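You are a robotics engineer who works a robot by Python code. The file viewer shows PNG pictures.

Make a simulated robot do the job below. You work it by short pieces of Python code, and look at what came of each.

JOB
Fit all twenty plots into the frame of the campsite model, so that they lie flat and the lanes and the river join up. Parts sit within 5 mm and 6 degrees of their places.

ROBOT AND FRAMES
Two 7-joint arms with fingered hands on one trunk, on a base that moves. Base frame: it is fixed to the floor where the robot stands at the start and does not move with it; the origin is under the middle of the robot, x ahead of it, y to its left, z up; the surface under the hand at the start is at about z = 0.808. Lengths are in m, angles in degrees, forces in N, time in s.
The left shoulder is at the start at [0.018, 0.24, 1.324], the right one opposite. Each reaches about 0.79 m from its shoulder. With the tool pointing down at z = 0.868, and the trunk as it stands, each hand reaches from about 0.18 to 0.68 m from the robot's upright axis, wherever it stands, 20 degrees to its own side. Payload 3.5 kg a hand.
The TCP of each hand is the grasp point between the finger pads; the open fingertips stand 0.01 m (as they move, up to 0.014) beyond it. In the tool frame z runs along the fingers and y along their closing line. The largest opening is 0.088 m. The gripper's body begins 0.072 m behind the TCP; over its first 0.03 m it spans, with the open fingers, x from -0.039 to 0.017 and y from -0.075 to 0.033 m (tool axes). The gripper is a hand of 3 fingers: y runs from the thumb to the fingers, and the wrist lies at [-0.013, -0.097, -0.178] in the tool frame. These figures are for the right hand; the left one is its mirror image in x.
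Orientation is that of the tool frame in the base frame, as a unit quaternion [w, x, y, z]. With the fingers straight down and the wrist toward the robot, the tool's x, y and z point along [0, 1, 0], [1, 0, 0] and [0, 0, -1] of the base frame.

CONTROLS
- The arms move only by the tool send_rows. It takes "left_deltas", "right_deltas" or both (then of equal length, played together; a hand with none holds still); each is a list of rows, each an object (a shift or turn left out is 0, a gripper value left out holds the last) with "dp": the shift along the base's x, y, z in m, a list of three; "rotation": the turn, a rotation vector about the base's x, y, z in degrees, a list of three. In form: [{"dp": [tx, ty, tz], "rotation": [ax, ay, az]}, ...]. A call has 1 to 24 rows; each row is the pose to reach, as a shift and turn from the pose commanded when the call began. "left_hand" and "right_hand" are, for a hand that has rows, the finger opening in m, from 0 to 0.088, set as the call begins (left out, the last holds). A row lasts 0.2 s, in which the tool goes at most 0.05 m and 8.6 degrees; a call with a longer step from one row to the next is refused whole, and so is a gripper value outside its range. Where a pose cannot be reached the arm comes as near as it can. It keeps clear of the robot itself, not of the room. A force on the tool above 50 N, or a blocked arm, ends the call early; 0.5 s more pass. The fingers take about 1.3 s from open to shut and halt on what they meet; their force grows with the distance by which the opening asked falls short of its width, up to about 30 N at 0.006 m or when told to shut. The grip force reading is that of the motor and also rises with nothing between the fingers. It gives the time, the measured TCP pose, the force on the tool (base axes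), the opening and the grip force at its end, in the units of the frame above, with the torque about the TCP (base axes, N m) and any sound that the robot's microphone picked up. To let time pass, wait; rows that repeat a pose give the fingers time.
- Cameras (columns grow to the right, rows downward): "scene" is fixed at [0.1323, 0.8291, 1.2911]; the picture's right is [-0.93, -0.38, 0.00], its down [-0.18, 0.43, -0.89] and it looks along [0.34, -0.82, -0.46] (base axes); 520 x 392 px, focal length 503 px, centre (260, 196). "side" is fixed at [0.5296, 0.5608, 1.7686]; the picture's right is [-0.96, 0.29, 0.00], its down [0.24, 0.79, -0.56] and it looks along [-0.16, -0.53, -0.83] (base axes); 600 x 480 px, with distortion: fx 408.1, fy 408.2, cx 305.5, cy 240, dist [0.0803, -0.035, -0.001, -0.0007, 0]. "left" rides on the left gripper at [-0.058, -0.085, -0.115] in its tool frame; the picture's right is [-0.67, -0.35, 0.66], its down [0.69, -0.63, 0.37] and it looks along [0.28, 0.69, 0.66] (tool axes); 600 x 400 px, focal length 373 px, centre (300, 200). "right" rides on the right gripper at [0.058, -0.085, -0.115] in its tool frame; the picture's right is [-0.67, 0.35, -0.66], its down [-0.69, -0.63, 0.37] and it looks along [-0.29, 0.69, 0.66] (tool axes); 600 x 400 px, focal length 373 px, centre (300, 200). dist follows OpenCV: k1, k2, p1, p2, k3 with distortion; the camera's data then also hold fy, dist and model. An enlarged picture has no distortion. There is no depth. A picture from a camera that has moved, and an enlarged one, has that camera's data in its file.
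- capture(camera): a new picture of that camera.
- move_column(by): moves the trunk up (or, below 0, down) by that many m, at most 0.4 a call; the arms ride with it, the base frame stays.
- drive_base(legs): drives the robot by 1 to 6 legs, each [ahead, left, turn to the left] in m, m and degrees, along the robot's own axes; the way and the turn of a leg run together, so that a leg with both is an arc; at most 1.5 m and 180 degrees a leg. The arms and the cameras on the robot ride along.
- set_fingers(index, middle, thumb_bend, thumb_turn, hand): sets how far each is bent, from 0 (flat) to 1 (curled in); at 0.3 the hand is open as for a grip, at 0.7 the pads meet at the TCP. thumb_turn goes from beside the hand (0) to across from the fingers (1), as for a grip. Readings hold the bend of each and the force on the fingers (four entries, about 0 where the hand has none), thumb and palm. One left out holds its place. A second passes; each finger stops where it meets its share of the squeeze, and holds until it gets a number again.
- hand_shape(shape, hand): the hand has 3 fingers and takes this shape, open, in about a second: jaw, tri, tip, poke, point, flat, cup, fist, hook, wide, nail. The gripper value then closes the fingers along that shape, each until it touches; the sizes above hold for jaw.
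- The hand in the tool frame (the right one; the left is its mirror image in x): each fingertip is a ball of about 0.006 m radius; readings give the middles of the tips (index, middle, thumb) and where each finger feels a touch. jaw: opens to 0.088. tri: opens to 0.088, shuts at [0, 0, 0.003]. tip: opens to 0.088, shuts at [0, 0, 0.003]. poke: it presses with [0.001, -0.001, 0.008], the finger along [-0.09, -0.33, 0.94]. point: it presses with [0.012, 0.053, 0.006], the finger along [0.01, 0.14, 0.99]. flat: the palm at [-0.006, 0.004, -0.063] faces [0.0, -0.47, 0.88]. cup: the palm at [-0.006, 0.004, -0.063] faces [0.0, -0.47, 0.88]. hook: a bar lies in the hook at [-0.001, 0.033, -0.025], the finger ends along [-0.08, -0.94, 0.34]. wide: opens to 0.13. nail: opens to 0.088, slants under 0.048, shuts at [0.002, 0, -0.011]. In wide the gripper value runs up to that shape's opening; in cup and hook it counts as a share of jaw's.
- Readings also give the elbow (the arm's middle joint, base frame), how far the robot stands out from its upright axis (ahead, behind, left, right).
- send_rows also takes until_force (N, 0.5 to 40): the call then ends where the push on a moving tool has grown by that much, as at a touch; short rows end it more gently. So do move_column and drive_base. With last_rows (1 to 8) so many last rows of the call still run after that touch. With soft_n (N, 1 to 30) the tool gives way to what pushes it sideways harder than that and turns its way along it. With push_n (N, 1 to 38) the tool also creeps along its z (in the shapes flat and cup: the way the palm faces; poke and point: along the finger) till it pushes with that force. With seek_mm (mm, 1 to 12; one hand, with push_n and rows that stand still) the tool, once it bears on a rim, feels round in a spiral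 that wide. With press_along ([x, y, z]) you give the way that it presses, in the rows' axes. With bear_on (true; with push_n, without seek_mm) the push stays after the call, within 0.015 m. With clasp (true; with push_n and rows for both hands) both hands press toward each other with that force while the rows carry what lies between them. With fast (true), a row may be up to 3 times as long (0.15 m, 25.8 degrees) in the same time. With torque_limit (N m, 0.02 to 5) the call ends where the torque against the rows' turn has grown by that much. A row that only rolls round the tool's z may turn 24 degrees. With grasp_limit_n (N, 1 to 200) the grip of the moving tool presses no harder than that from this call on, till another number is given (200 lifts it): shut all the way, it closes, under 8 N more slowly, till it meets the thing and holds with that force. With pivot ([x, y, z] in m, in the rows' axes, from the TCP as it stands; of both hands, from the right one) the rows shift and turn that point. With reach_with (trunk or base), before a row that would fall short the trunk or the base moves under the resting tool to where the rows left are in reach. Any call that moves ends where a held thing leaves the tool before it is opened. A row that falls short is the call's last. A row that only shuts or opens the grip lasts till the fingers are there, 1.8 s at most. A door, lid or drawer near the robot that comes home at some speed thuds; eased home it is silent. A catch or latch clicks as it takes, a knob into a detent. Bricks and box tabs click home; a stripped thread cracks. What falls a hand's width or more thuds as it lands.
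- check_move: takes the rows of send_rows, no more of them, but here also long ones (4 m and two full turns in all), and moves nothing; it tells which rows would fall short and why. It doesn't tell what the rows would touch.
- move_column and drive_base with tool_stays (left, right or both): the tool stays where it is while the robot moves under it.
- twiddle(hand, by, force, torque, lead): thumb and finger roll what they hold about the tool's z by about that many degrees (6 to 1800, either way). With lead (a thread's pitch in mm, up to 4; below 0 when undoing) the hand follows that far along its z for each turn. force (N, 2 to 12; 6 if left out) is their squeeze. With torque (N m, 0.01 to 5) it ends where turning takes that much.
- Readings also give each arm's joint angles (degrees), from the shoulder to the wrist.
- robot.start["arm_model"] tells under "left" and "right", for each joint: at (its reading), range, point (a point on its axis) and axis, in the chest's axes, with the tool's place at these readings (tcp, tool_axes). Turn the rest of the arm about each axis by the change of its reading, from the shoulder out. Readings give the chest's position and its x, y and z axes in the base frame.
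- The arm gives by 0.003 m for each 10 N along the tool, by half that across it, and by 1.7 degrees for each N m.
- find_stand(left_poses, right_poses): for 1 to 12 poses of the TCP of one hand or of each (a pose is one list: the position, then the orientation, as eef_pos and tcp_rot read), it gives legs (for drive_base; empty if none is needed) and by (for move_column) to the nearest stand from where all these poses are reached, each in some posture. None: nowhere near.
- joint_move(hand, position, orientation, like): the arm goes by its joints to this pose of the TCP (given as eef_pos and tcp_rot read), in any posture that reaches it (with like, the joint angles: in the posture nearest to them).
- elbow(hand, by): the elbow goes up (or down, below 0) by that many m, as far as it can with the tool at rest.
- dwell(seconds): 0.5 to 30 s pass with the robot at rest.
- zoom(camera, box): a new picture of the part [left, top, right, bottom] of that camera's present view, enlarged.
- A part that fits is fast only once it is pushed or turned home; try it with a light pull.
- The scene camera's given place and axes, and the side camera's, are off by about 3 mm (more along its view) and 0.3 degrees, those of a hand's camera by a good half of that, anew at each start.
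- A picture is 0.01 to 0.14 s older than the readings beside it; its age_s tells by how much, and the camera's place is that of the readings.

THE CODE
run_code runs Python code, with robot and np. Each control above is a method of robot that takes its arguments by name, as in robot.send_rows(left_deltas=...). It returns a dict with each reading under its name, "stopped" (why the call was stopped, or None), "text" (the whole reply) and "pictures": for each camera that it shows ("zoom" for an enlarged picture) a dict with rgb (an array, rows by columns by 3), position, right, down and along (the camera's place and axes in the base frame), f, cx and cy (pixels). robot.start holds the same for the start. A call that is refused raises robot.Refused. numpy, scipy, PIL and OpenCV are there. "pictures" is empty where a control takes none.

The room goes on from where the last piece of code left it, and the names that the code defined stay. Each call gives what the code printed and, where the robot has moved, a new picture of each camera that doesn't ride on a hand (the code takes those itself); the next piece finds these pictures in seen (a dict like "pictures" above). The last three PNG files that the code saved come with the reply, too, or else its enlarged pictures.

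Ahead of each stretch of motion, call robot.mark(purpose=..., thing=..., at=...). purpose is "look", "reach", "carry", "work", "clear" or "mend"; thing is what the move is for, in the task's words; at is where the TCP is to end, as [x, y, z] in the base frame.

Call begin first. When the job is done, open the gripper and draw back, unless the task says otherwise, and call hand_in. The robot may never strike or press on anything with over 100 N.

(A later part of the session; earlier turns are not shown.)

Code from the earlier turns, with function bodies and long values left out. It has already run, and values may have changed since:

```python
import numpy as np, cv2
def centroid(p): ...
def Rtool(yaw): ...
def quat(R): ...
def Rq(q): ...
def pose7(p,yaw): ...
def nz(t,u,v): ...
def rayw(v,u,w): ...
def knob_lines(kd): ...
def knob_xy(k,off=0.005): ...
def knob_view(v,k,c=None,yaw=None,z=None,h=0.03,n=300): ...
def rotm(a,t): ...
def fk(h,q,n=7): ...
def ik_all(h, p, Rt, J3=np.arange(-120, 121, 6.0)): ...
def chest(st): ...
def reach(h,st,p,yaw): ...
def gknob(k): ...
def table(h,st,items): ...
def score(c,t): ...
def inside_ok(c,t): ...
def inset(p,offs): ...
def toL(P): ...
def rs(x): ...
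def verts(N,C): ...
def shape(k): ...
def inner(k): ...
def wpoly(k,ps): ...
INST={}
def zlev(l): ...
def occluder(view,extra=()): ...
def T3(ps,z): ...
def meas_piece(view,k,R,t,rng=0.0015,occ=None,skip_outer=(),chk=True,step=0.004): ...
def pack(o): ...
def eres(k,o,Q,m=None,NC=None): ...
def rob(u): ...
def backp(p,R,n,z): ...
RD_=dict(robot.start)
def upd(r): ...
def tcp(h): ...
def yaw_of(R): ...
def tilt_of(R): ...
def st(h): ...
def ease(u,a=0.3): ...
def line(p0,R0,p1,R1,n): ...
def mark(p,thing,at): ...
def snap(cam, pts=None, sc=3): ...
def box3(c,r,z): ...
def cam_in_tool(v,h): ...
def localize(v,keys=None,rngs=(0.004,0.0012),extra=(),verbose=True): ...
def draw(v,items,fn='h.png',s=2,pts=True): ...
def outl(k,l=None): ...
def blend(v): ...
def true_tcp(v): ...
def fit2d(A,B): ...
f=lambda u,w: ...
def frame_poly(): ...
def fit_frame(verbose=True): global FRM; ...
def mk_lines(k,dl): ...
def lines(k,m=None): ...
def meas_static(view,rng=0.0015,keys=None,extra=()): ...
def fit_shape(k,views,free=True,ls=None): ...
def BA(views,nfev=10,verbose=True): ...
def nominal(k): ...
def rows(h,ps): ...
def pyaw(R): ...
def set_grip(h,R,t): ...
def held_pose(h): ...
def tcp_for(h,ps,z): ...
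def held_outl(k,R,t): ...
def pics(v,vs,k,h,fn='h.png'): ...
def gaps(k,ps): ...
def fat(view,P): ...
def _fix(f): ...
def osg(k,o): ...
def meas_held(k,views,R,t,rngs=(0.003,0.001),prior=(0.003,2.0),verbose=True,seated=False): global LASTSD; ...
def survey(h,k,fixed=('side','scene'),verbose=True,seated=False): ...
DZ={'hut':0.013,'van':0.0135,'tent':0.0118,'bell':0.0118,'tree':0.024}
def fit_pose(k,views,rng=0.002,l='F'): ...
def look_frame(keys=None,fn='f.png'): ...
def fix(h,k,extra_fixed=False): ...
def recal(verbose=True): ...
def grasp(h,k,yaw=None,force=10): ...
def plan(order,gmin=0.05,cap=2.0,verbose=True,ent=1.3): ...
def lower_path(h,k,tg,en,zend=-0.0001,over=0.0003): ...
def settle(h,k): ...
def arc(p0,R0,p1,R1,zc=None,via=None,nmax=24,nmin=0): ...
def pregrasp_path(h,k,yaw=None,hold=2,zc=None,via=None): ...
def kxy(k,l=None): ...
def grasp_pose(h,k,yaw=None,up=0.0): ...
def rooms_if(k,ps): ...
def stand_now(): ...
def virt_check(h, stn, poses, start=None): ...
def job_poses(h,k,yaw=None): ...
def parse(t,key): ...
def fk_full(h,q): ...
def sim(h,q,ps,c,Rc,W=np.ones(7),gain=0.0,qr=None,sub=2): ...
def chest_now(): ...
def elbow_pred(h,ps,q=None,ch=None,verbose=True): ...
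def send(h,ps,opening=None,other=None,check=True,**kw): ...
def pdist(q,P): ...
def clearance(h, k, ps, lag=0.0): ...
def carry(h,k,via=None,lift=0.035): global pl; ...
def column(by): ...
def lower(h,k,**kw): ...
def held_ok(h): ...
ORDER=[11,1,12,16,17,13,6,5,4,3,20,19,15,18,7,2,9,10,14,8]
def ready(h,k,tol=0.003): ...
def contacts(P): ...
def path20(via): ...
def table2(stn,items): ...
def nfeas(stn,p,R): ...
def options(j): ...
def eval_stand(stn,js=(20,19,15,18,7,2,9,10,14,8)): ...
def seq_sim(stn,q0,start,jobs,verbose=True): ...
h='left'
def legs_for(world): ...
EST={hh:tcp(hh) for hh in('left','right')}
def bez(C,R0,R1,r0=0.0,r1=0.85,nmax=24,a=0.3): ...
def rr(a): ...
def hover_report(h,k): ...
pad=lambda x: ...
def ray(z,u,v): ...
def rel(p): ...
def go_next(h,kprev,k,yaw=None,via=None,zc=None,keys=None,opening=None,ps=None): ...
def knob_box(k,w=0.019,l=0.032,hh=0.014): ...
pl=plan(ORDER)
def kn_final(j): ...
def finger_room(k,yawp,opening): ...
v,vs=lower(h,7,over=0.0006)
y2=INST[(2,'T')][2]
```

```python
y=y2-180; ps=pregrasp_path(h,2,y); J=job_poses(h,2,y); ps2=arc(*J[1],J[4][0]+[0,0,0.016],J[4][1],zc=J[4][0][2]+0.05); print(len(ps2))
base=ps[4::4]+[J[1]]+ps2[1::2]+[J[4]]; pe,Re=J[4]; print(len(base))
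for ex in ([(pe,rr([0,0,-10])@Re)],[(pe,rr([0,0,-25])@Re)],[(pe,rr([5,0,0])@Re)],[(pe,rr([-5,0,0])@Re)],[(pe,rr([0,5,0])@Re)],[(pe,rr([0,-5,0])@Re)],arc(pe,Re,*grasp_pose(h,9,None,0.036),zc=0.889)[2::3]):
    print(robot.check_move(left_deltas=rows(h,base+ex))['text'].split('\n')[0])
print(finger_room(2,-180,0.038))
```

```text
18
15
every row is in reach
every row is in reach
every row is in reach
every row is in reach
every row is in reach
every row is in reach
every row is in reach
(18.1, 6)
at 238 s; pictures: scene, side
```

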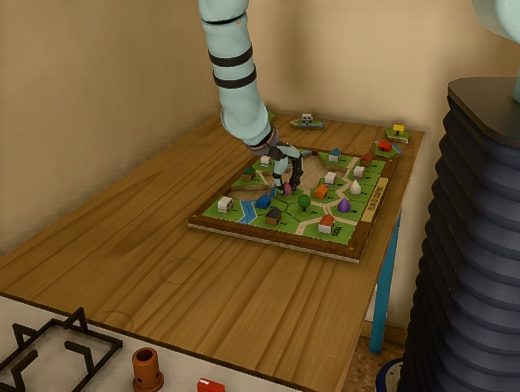

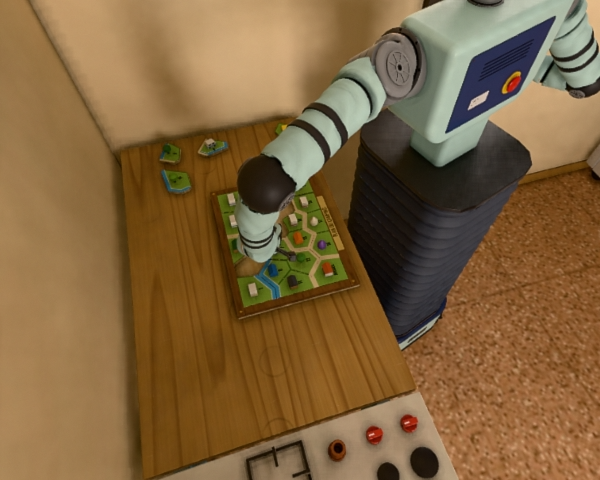

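```python
k=2; yaw=y2-180
v=go_next(h,7,2,yaw=yaw,opening=0.039,keys=[6,12,13,7])
```

```text
elbow pred left end [ 0.46 -0.05  1.13] q [ 13  56 -50 113  43 -47  34] min y -0.047 min z over table 1.127
t 243.3 left [ 0.2859 -0.3749  0.8599] yaw -108.87 tilt [-0.06  0.36] F [-0.4, 0.3, 0.3] gap 0.0376 grip 0.2 elbow [0.4613, -0.0463, 1.1218] q [12.0, 55.9, -48.9, 114.0, 43.7, -48.2, 33.8] stop None
frame check  7:[ 0.42 -0.24  0.58] n99 r0.11
{6: [1.76, 2.19], 13: [0.6, 0.27], 12: [0.7, 0.22], 3: [9.06], 18: [22.83]}
fix true-est [-1.01 -0.46 -0.78] [ 0.34  0.1  -0.11] d [ 0.65  0.07 -0.18] {2: (71, 0.09), 14: (35, 0.08)}
at 243 s; pictures: scene, side, h.png
```

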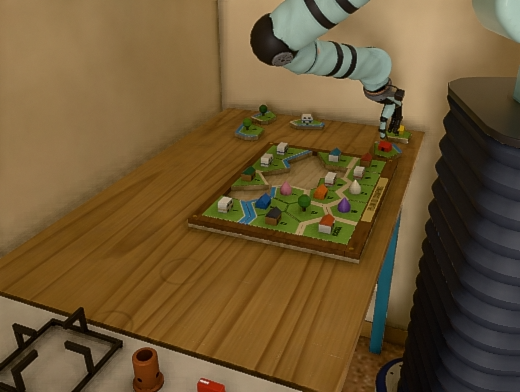

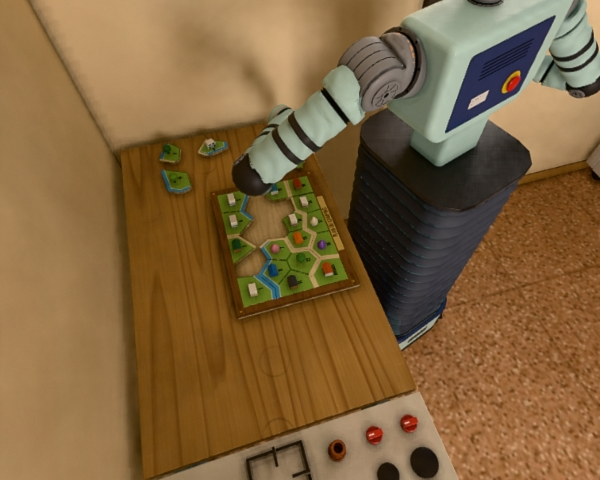

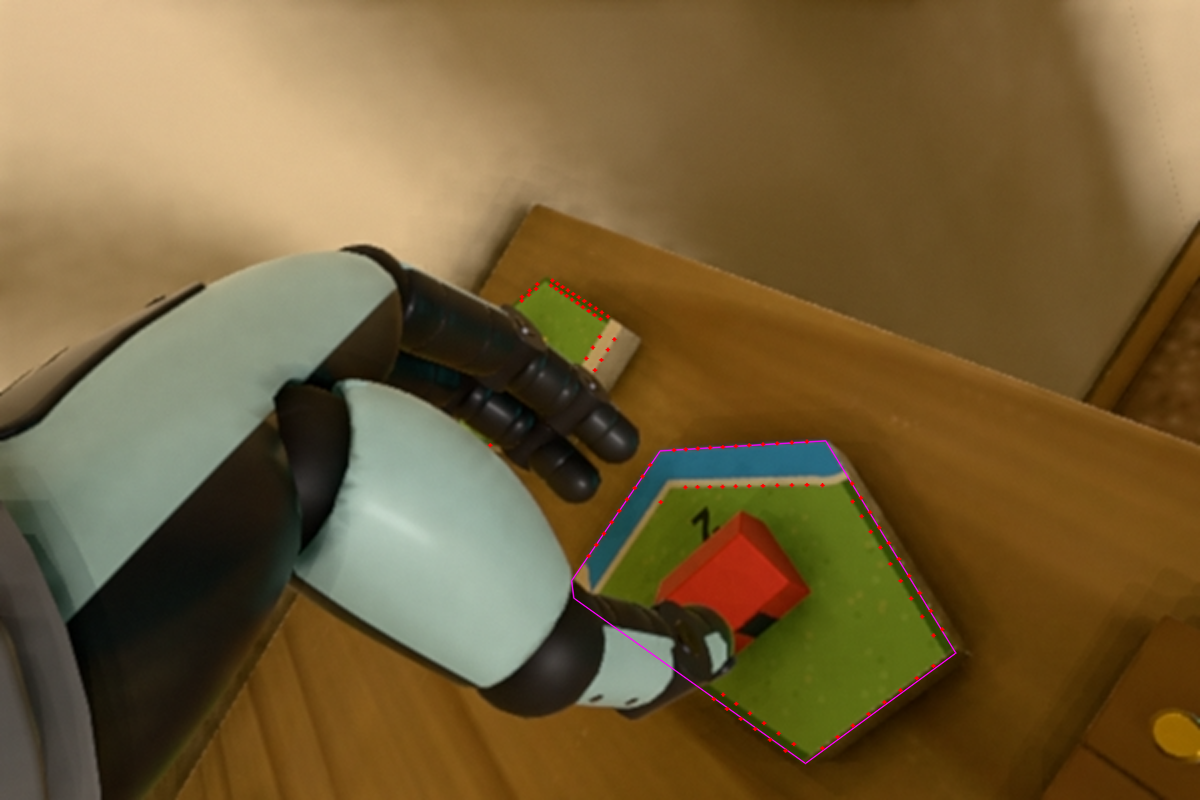

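```python
vs=look_frame([1,6,7,3,4,5,12,13,18,11,16,17,19],None); pl=plan(ORDER)
v,vs=grasp(h,2,yaw); print(held_ok(h)); pics(v,vs,2,h)
```

```text
frame check  19:[-0.    0.01  0.  ] n108 r0.10
2 target [-0.77  1.39 -0.  ] entry [ 0.   -1.47  0.13] room 1.10 {1: [0.4, 0.45], 3: [4.41, 4.06], 7: [1.43, 1.94], 6: [0.05, 0.17], 'fr10': [1.15, 1.12]}
room {2: 1.1, 9: 2.0, 10: 1.65, 14: 2.0, 8: 1.53}
t 244.5 left [ 0.2869 -0.3727  0.8231] yaw -108.76 tilt [ 0.09 -0.13] F [0.4, 0.1, -0.1] gap 0.0376 grip 0.0 elbow [0.4512, -0.0453, 1.1102] q [10.7, 52.6, -50.4, 107.5, 39.8, -42.5, 30.2] stop None
t 245.8 left [ 0.287  -0.3728  0.8231] yaw -108.76 tilt [ 0.09 -0.13] F [0.2, -0.1, -0.8] gap 0.0188 grip 9.7 elbow [0.4512, -0.0453, 1.1102] q [10.7, 52.6, -50.4, 107.5, 39.8, -42.5, 30.3] stop None
   fingers [2.6, 1.9, 0.0, 0.0, 4.6, 0.0] tips [[-5.4, 13.6, 3.6], [8.4, 12.8, 2.9], [0.3, -18.3, 1.9]] touch [[-0.0048, 0.009, 0.0026], [0.0088, 0.0078, 0.0029], [0.0003, -0.0125, 0.0022]]
held 2 [ 290.83 -373.24  811.26] yaw 72.12 tilt [-0.13  0.07] moved [ 0.7   1.38 -0.38] sd [0.1  0.5  0.25 0.19 0.29 0.14] [('left', 68, '0345', 0.12), ('scene', 89, '0345', 0.09)] static 34 0.06
   true-est [0.49 0.97 0.31] [-0.16 -0.02 -0.17] d [-0.43  0.41 -0.18] seen [14]
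True
at 246 s; pictures: scene, side, h.png
```

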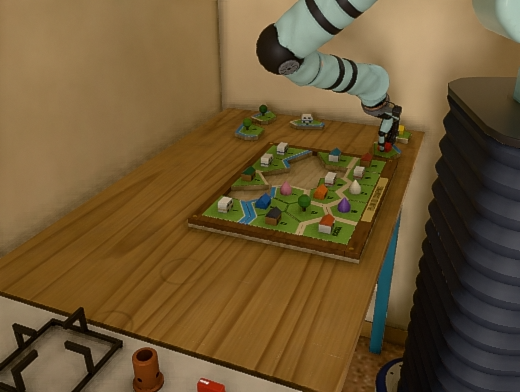

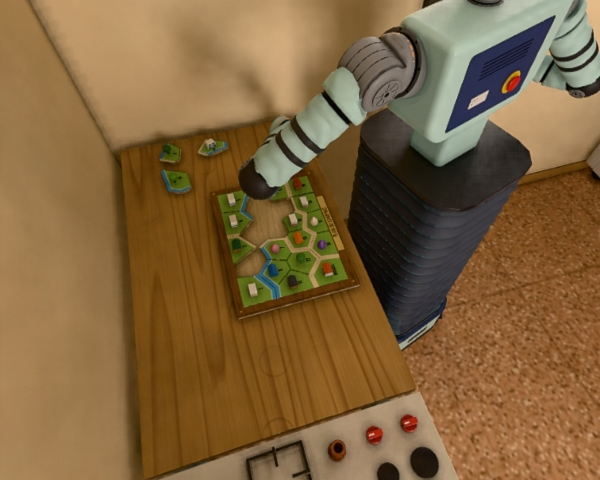

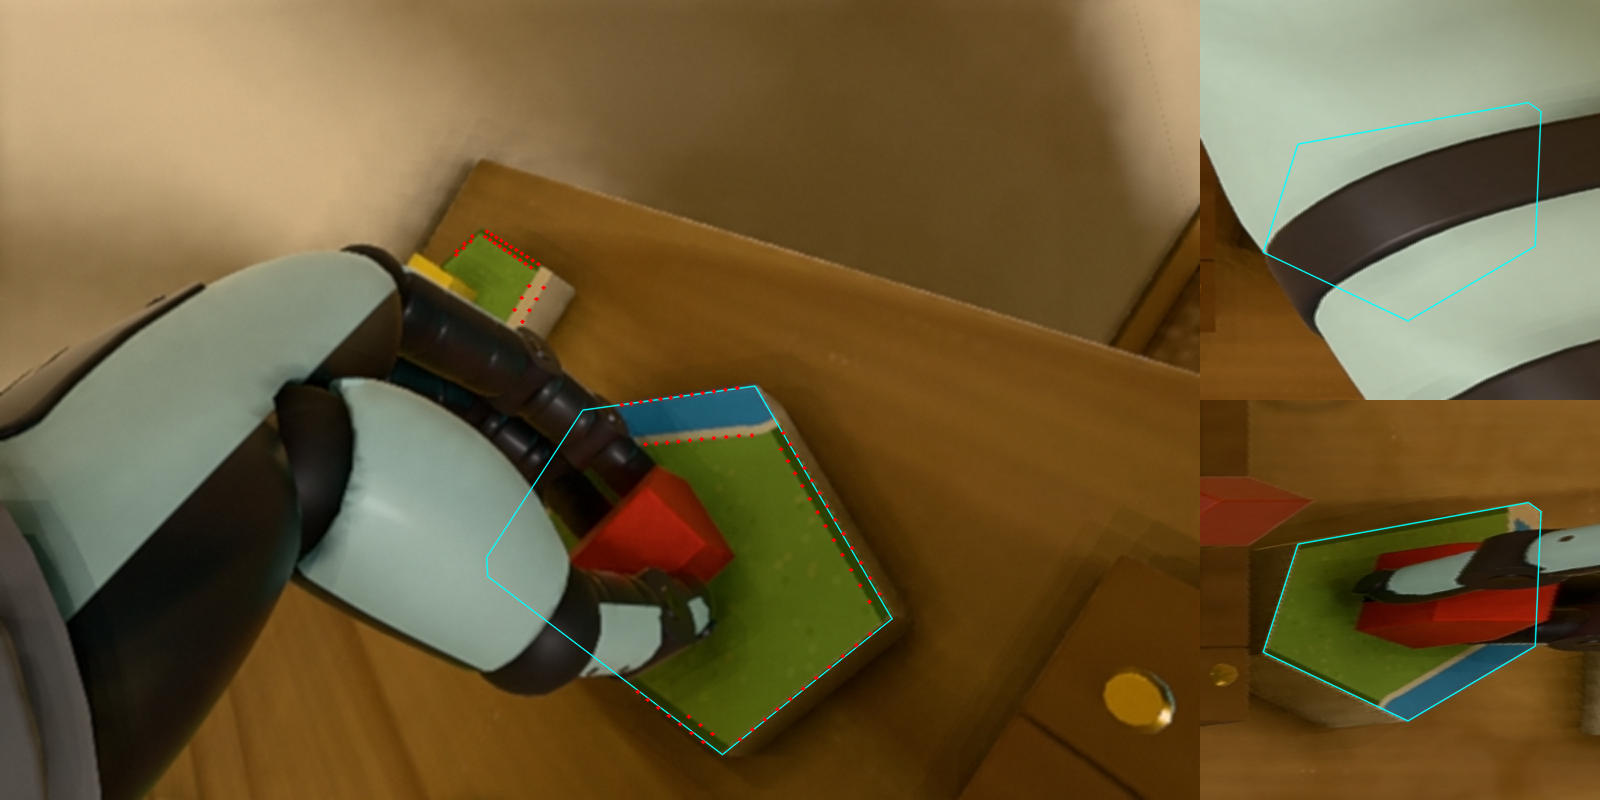

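```python
v,vs=carry(h,2,lift=0.042); print(ready(h,2),RD_['left_finger forces']); pics(v,vs,2,h)
```

```text
2 target [-0.77  1.39 -0.  ] entry [ 0.   -1.47  0.13] room 1.10 {1: [0.4, 0.45], 3: [4.41, 4.06], 7: [1.43, 1.94], 6: [0.05, 0.17], 'fr10': [1.15, 1.12]}
room {2: 1.1, 9: 2.0, 10: 1.65, 14: 2.0, 8: 1.53}
   lift 0.042 clearance 13.3 mm to 6 18 rows
   elbow pred left end [0.5  0.06 1.28] q [ -14   89  -49   82  156  -68 -137] min y -0.046 min z over table 1.114
t 250.5 left [ 0.5107 -0.0203  0.8481] yaw 179.35 tilt [ 0.08 -0.08] F [-0.3, -0.5, 0.1] gap 0.0173 grip 9.7 elbow [0.4972, 0.0564, 1.2791] q [-15.5, 88.3, -46.8, 81.9, 155.0, -68.6, -135.6] stop None
held 2 [511.89 -23.26 835.09] yaw 1.49 tilt [-0.76  0.37] moved [-0.34 -0.03 -0.47] sd [0.06 0.07 0.08 0.16 0.1  0.15] [('left', 54, '0345', 0.07), ('side', 67, '0345', 0.16), ('scene', 93, '02345', 0.15)] static 265 0.06
   true-est [ 0.67 -1.05  0.25] [-0.05 -0.18  0.14] d [ 0.03  0.11 -0.05] seen [1, 3, 4, 6, 7, 11, 12, 13, 15, 16, 17, 0]
to entry [-0.35  1.11] -1.33 height 15.80
True [5.2, 3.6, 0.0, 0.0, 8.9, 0.1]
at 250 s; pictures: scene, side, h.png
```

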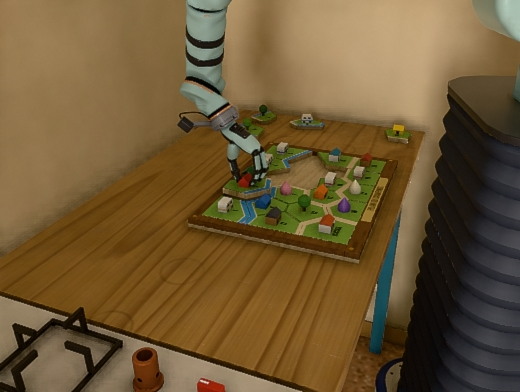

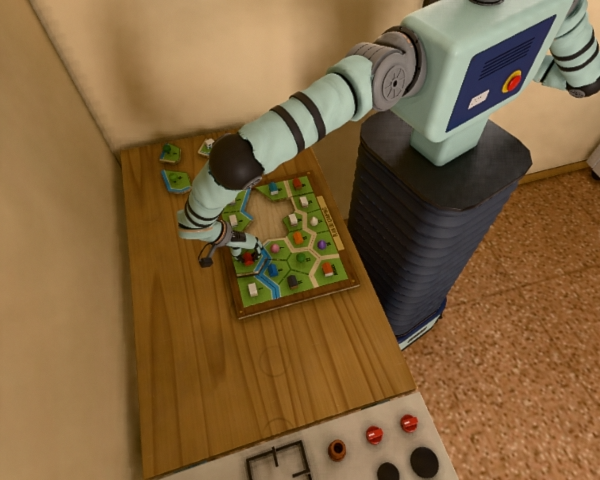

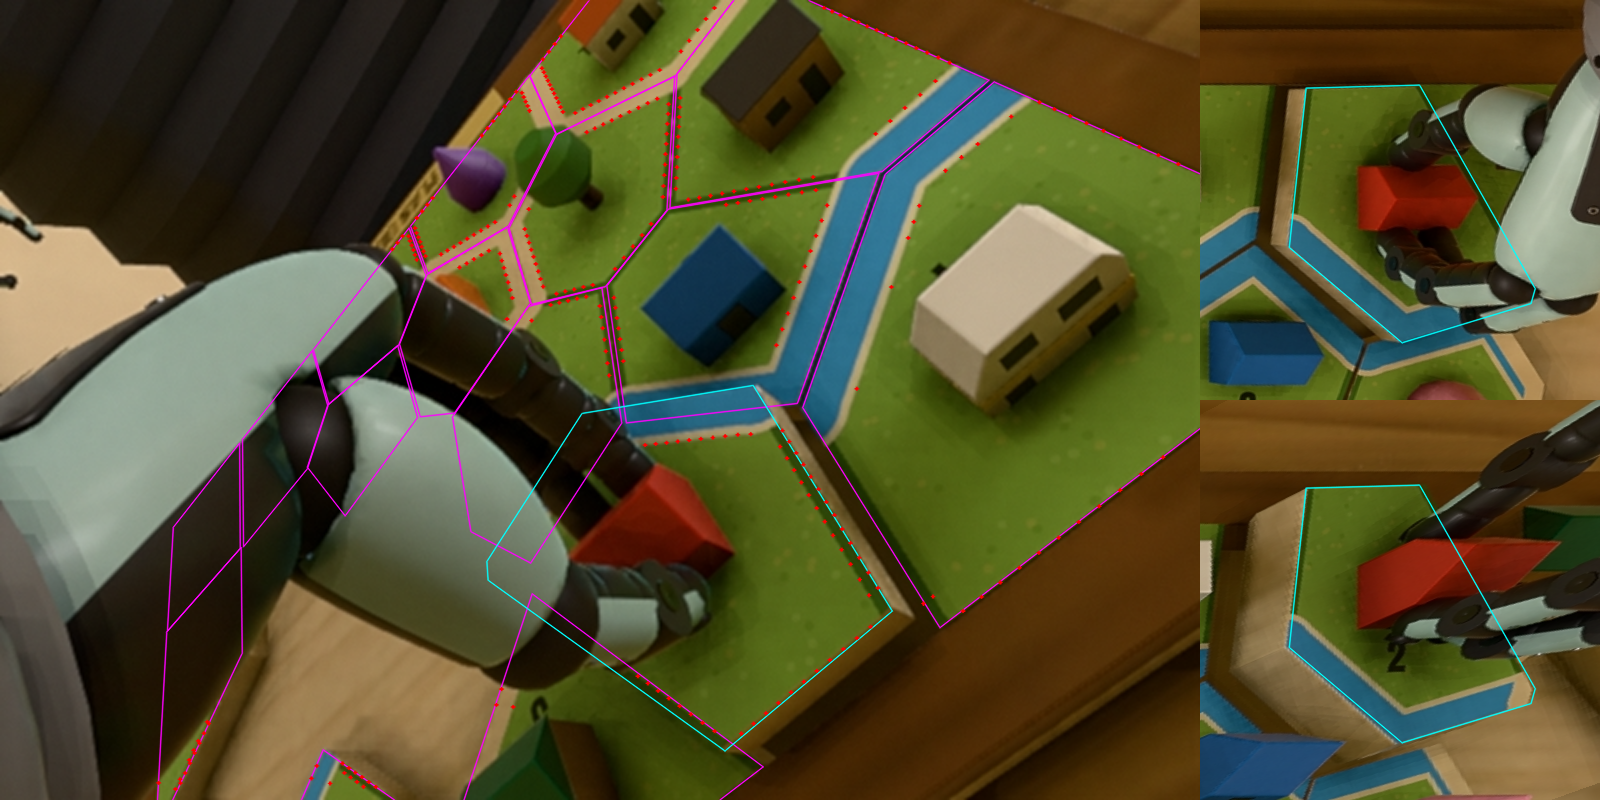

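```python
print('entry',gaps(2,pl[2][1])); R,t=held_pose(h); print('now',gaps(2,np.r_[t[:2],pyaw(R)]))
print(pl[2], nominal(2))
```

```text
entry {1: [1.77, 1.95], 3: [3.18, 2.65], 7: [1.1, 1.51], 6: [1.1, 1.1], 'fr10': [1.22, 1.1]}
now {1: [2.02, 3.45], 3: [2.77, 0.37], 7: [1.86, 1.22], 6: [2.81, 1.67], 'fr10': [1.62, 0.58]}
(array([ 0.5115, -0.0207,  0.035 ]), array([ 0.5115, -0.0221,  0.1656]), np.float64(1.0982611274727325)) [ 0.5123 -0.0221  0.035 ]
at 250 s; pictures: none, as the robot has not moved
```

```python
v,vs=lower(h,2,over=0.0002); pics(v,vs,2,h)
```

```text
t 252.2 left [ 0.5111 -0.0181  0.8321] yaw 177.90 tilt [-0.88  0.42] F [-0.4, -1.0, -0.5] gap 0.017 grip 9.5 elbow [0.4936, 0.0583, 1.256] q [-13.4, 84.7, -47.7, 77.8, 153.3, -71.7, -135.3] stop None
held 2 [510.99 -21.13 819.56] yaw -0.34 tilt [-0.   -0.39] moved [-0.58 -0.81  0.15] sd [0.06 0.08 0.09 0.16 0.15 0.17] [('left', 40, '0345', 0.31), ('side', 41, '02345', 0.13), ('scene', 33, '02345', 0.06)] static 250 0.07
   true-est [0.02 0.1  0.21] [0.06 0.15 0.08] d [ 0.28 -0.36 -0.01] seen [1, 3, 4, 6, 7, 11, 12, 13, 16, 17, 0]
to target [0.55 0.45 0.38] height 0.27 gaps {1: [1.15, 0.85], 3: [4.06, 4.25], 7: [0.56, 1.37], 6: [-0.28, 0.18], 'fr10': [1.49, 1.72]}
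rooms {10: 1.65, 8: 1.53}
at 252 s; pictures: scene, side, h.png
```

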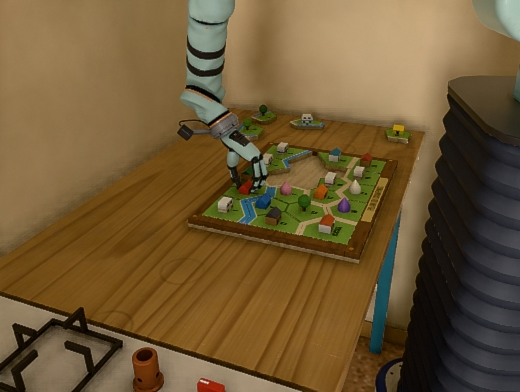

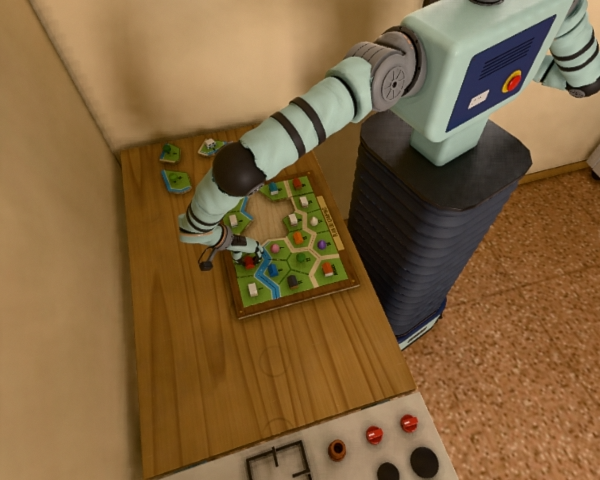

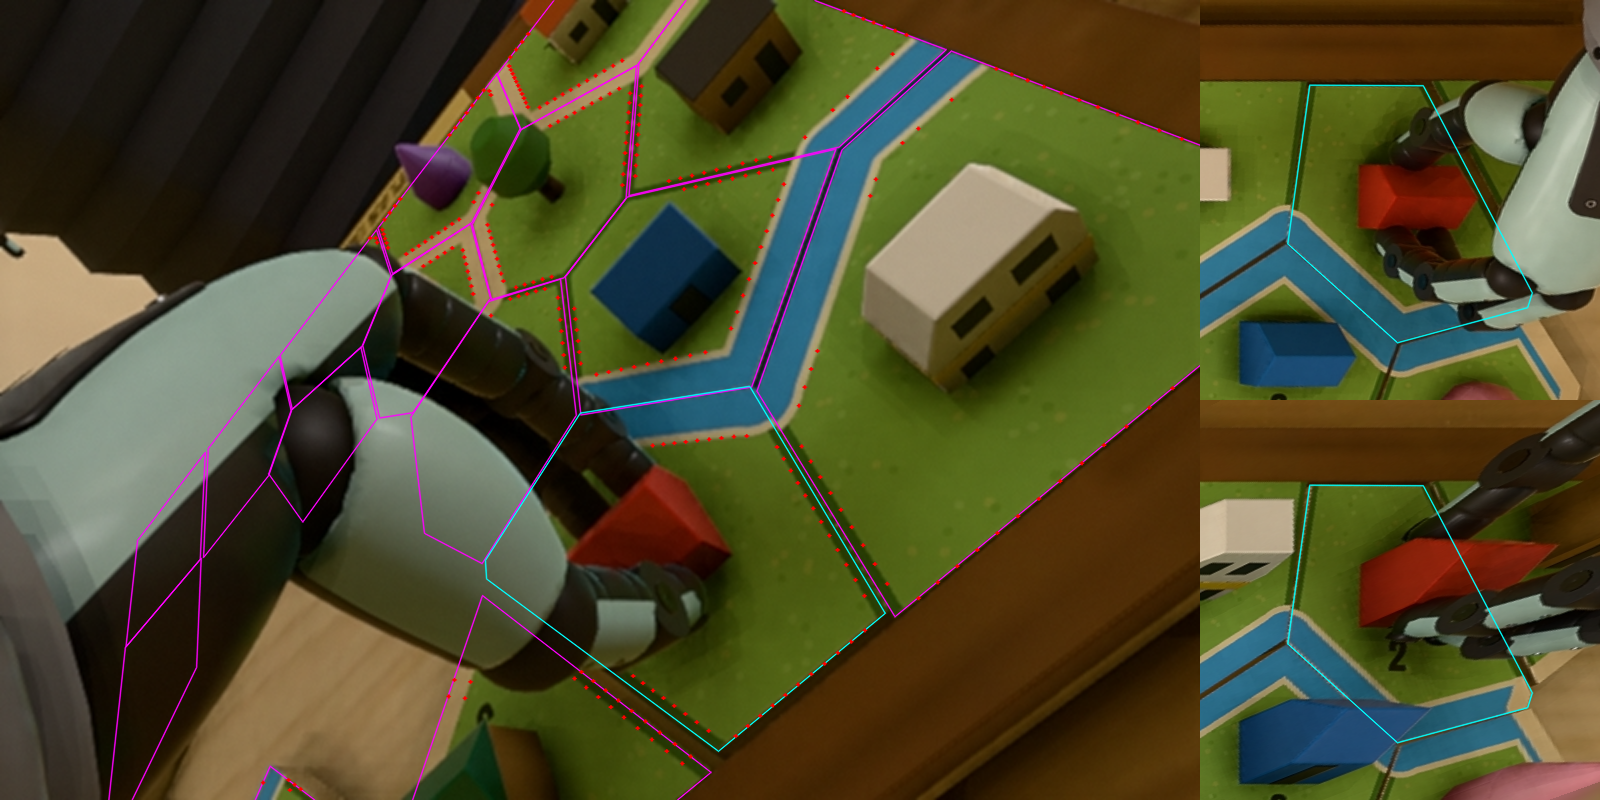

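```python
k=9; yaw=None; DZ['van']=0.013
print(robot.check_move(left_deltas=rows(h,pregrasp_path(h,9)[2::3]+job_poses(h,9)))['text'].split('\n')[0])
v=go_next(h,2,9,opening=0.037,keys=[1,6,7,3,2])
```

```text
every row is in reach
   elbow pred left end [ 0.44 -0.27  1.28] q [  78   46 -144   63  140   10    1] min y -0.273 min z over table 1.254
t 259.1 left [ 0.5316 -0.507   0.861 ] yaw -70.55 tilt [-0.17  0.32] F [-0.7, -0.6, 0.2] gap 0.0352 grip 0.0 elbow [0.471, -0.1583, 1.1699] q [37.8, 54.1, -56.4, 65.3, 61.2, -35.8, 40.0] stop None
frame check  2:[0.37 0.14 0.51] n74 r0.14
{1: [0.68, 0.85], 3: [4.25, 3.74], 7: [1.29, 1.69], 6: [0.34, 0.25], 'fr10': [1.4, 1.28]}
fix true-est [-0.29  0.57  0.08] [ 0.2   0.25 -0.04] d [ 0.28 -0.24  0.29] {8: (21, 0.11), 9: (68, 0.11)}
at 259 s; pictures: scene, side, h.png
```

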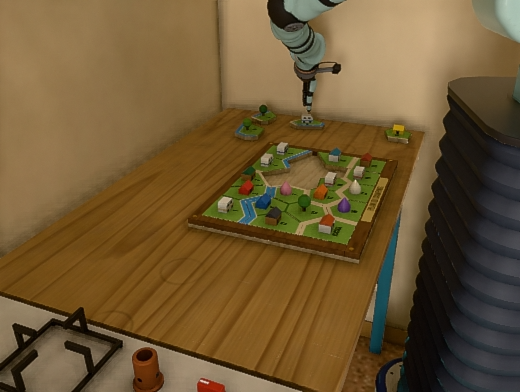

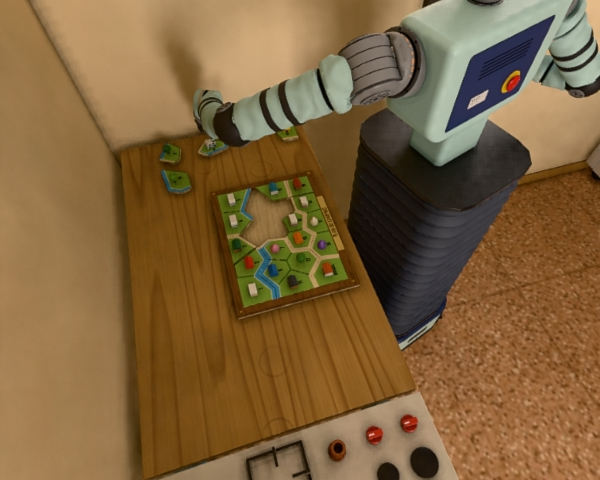

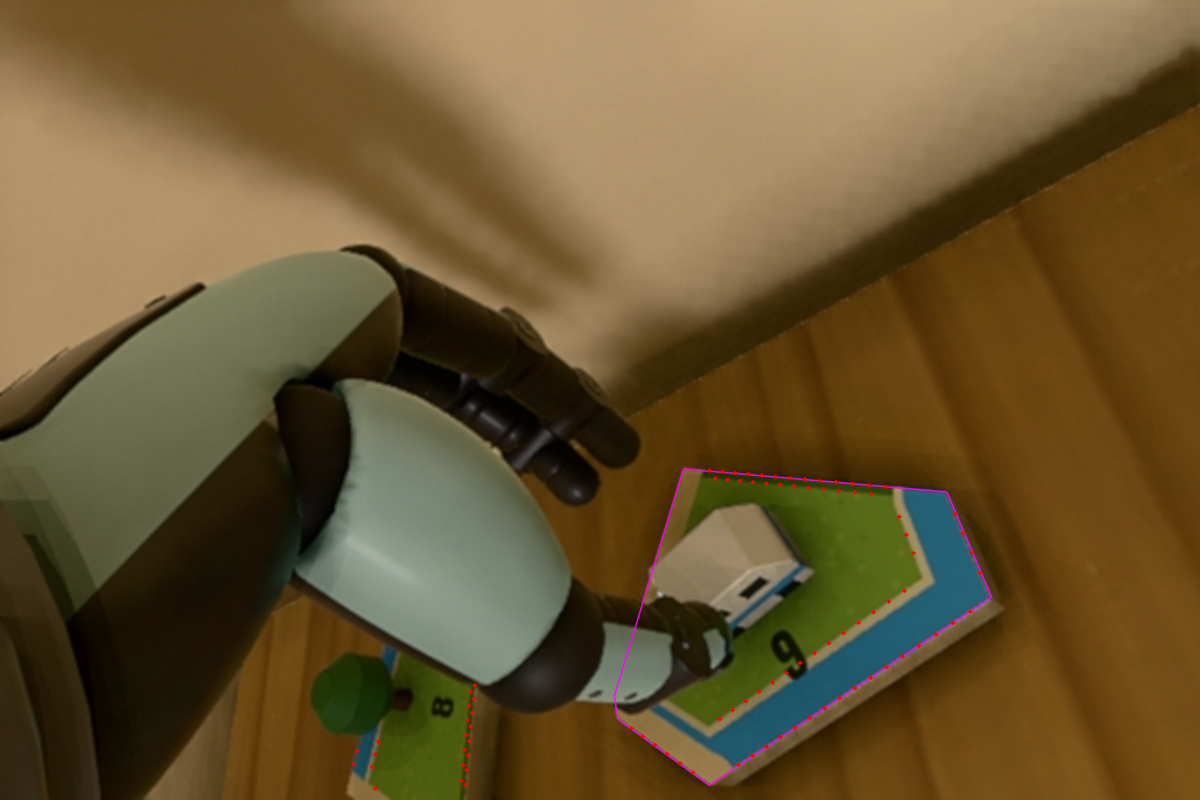

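```python
vs=look_frame([3,4,5,7,15,18,19,20,2],None)
v,vs=grasp(h,9); assert held_ok(h)
R,t=held_pose(h); assert np.abs(np.degrees(R[:2,2])).max()<2 and min(RD_['left_finger forces'][:2])>1
v,vs=carry(h,9); print(ready(h,9),RD_['left_finger forces']); pics(v,vs,9,h)
```

```text
frame check  15:[-0.06  0.19  0.01] n151 r0.07 2:[ 0.02  0.02 -0.  ] n74 r0.15
t 260.4 left [ 0.5318 -0.5078  0.826 ] yaw -70.42 tilt [ 0.36 -0.05] F [0.4, -0.1, -0.7] gap 0.0352 grip 0.0 elbow [0.4577, -0.1687, 1.1522] q [37.5, 48.9, -57.6, 56.5, 60.2, -30.1, 35.0] stop None
t 262.1 left [ 0.532  -0.5078  0.825 ] yaw -70.55 tilt [ 0.36 -0.05] F [0.4, 0.3, 0.1] gap 0.0116 grip 10.4 elbow [0.4542, -0.1701, 1.1504] q [37.5, 48.8, -57.6, 56.4, 60.1, -29.9, 34.9] stop None
   fingers [6.5, 3.2, 0.1, 0.1, 9.7, 0.0] tips [[-5.9, 10.8, 3.2], [9.7, 11.7, 3.2], [0.3, -14.8, 3.5]] touch [[-0.005, 0.0074, 0.004], [0.0095, 0.0078, 0.0041], [-0.0003, -0.01, 0.0027]]
held 9 [ 533.85 -506.03  811.48] yaw -71.80 tilt [0.18 0.26] moved [-0.66  1.72 -0.1 ] sd [0.1  0.19 0.11 0.2  0.12 0.17] [('left', 90, '1234', 0.16), ('side', 70, '01234', 0.23), ('scene', 57, '01234', 0.18)] static 32 0.09
   true-est [ 0.49 -0.36 -0.05] [-0.07 -0.37 -0.12] d [-0.19  0.41  0.24] seen [8]
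9 target [-0.19  1.11 -0.  ] entry [-3.09 -3.43  0.  ] room 2.00 {2: [0.81, 0.8], 3: [0.05, 0.23], 4: [2.93, 2.7], 7: [0.35, 0.05]}
room {9: 2.0, 10: 1.63, 14: 2.0, 8: 1.53}
   lift 0.035 clearance 17.9 mm to 5 17 rows
   elbow pred left end [0.45 0.11 1.2 ] q [-27  69 -30 122  31 -93 154] min y -0.169 min z over table 1.154
t 266.6 left [ 0.4768 -0.1218  0.8483] yaw 1.46 tilt [-0.17  0.32] F [-0.3, 0.3, -0.9] gap 0.0116 grip 10.2 elbow [0.4395, 0.1178, 1.1866] q [-30.3, 66.4, -24.6, 123.2, 30.3, -93.1, 150.8] stop None
held 9 [ 475.23 -121.36  834.48] yaw 1.30 tilt [0.72 0.35] moved [ 0.03 -0.19 -0.73] sd [0.07 0.11 0.09 0.11 0.21 0.12] [('left', 75, '1234', 0.16), ('side', 38, '01234', 0.1), ('scene', 82, '01234', 0.11)] static 89 0.06
   true-est [-1.39  0.1  -0.06] [-0.36  0.18  0.12] d [ 0.42  0.58 -0.09] seen [1, 2, 4, 5]
to entry [1.45 0.21] -1.27 height 15.19
True [7.0, 2.8, 0.0, 0.1, 9.8, 0.0]
at 267 s; pictures: scene, side, h.png
```

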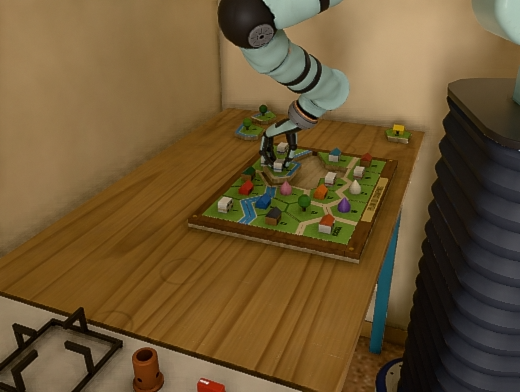

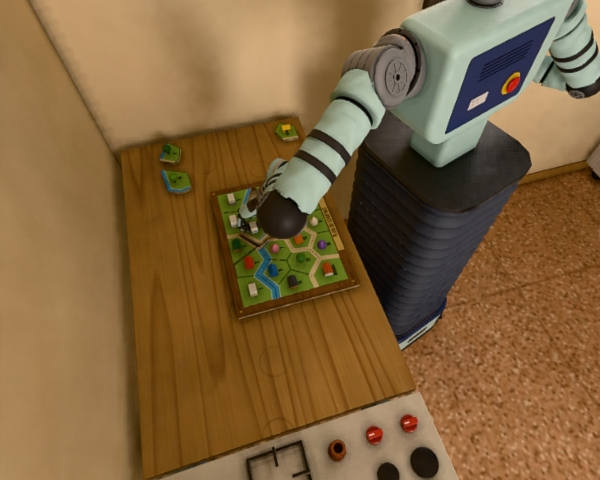

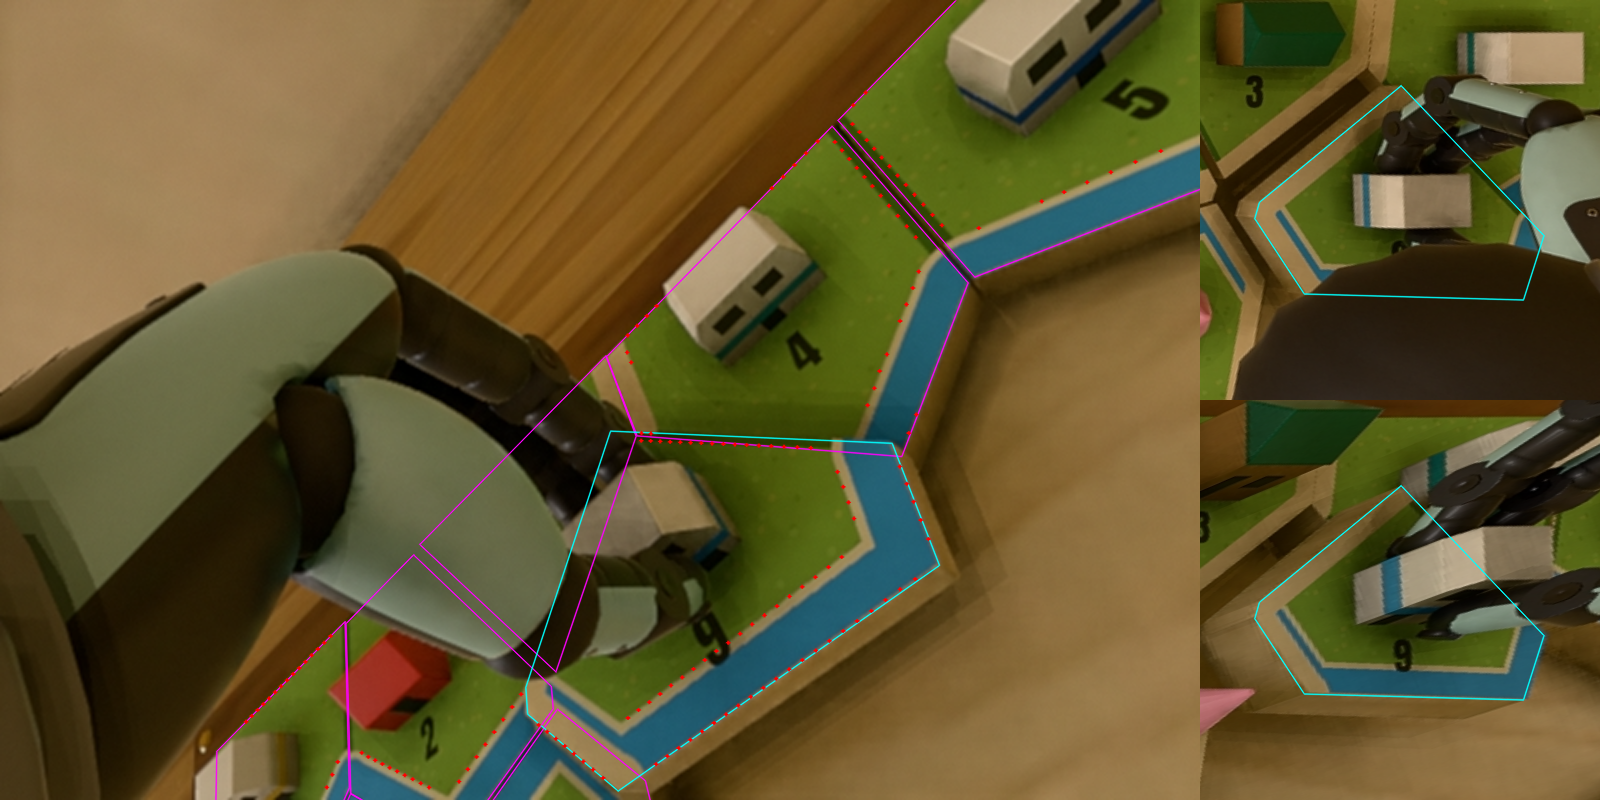

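```python
v,vs=lower(h,9,over=0.0005); pics(v,vs,9,h)
```

```text
elbow pred left end [0.44 0.12 1.18] q [-29  66 -27 119  27 -90 149] min y 0.116 min z over table 1.177
t 268.8 left [ 0.4828 -0.1178  0.834 ] yaw -0.09 tilt [0.65 0.97] F [0.3, 0.7, -0.3] gap 0.013 grip 10.2 elbow [0.4378, 0.1146, 1.183] q [-29.1, 65.3, -26.7, 119.8, 26.9, -90.4, 148.9] stop None
held 9 [ 480.14 -117.94  819.68] yaw 0.31 tilt [0.02 0.37] moved [-0.48 -0.01  0.57] sd [0.06 0.1  0.11 0.15 0.26 0.13] [('left', 65, '123', 0.15), ('side', 32, '0123', 0.19), ('scene', 48, '0123', 0.13)] static 109 0.05
   true-est [ 0.48 -0.66 -0.05] [ 0.43 -0.07 -0.2 ] d [ 1.16  0.46 -0.33] seen [1, 2, 4, 5, 7]
to target [-0.37  0.22 -0.28] height 0.39 gaps {2: [0.99, 1.01], 3: [-0.23, 0.26], 4: [2.3, 2.43], 7: [0.63, 0.48]}
rooms {10: 1.59, 8: 1.53}
at 269 s; pictures: scene, side, h.png
```

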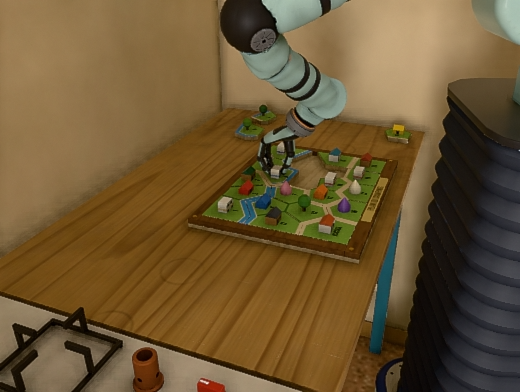

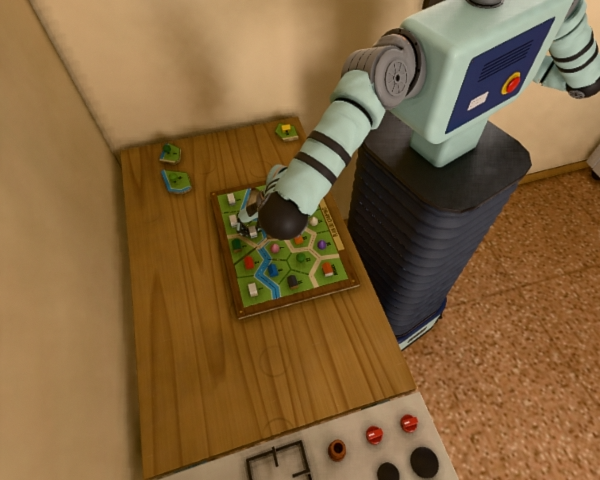

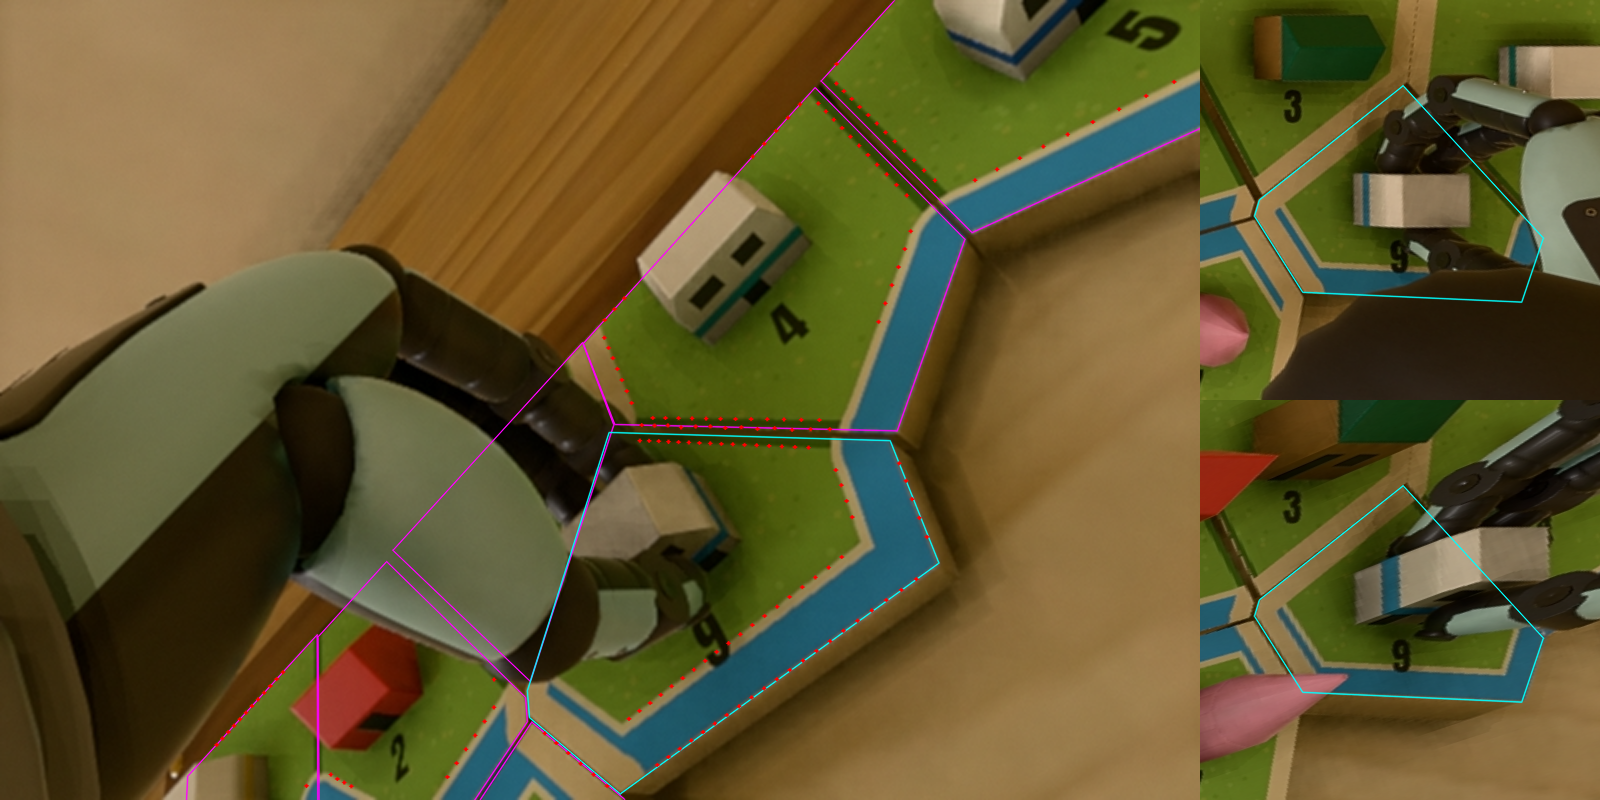

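```python
k=10; yaw=-28
print(robot.check_move(left_deltas=rows(h,pregrasp_path(h,10,yaw)[2::3]+job_poses(h,10,yaw)))['text'].split('\n')[0])
v=go_next(h,9,10,yaw=yaw,keys=[2,3,4,7,9])
```

```text
every row is in reach
   elbow pred left end [ 0.48 -0.08  1.16] q [ 22  60 -35  67  48 -55  79] min y -0.083 min z over table 1.160
t 274.6 left [ 0.6669 -0.3828  0.872 ] yaw -27.99 tilt [ 0.16 -0.04] F [-0.1, -0.6, 0.4] gap 0.0402 grip 0.1 elbow [0.4844, -0.0808, 1.161] q [20.9, 60.0, -34.0, 67.9, 46.8, -55.3, 79.5] stop None
frame check  9:[ 0.08  0.   -0.27] n98 r0.07
{2: [0.88, 0.87], 3: [-0.25, -0.04], 4: [2.45, 2.26], 7: [0.75, 0.47]}
fix true-est [ 0.1   0.16 -0.31] [ 0.01 -0.14  0.06] d [ 0.94  0.56 -0.51] {8: (70, 0.05), 10: (82, 0.04)}
at 275 s; pictures: scene, side, h.png
```

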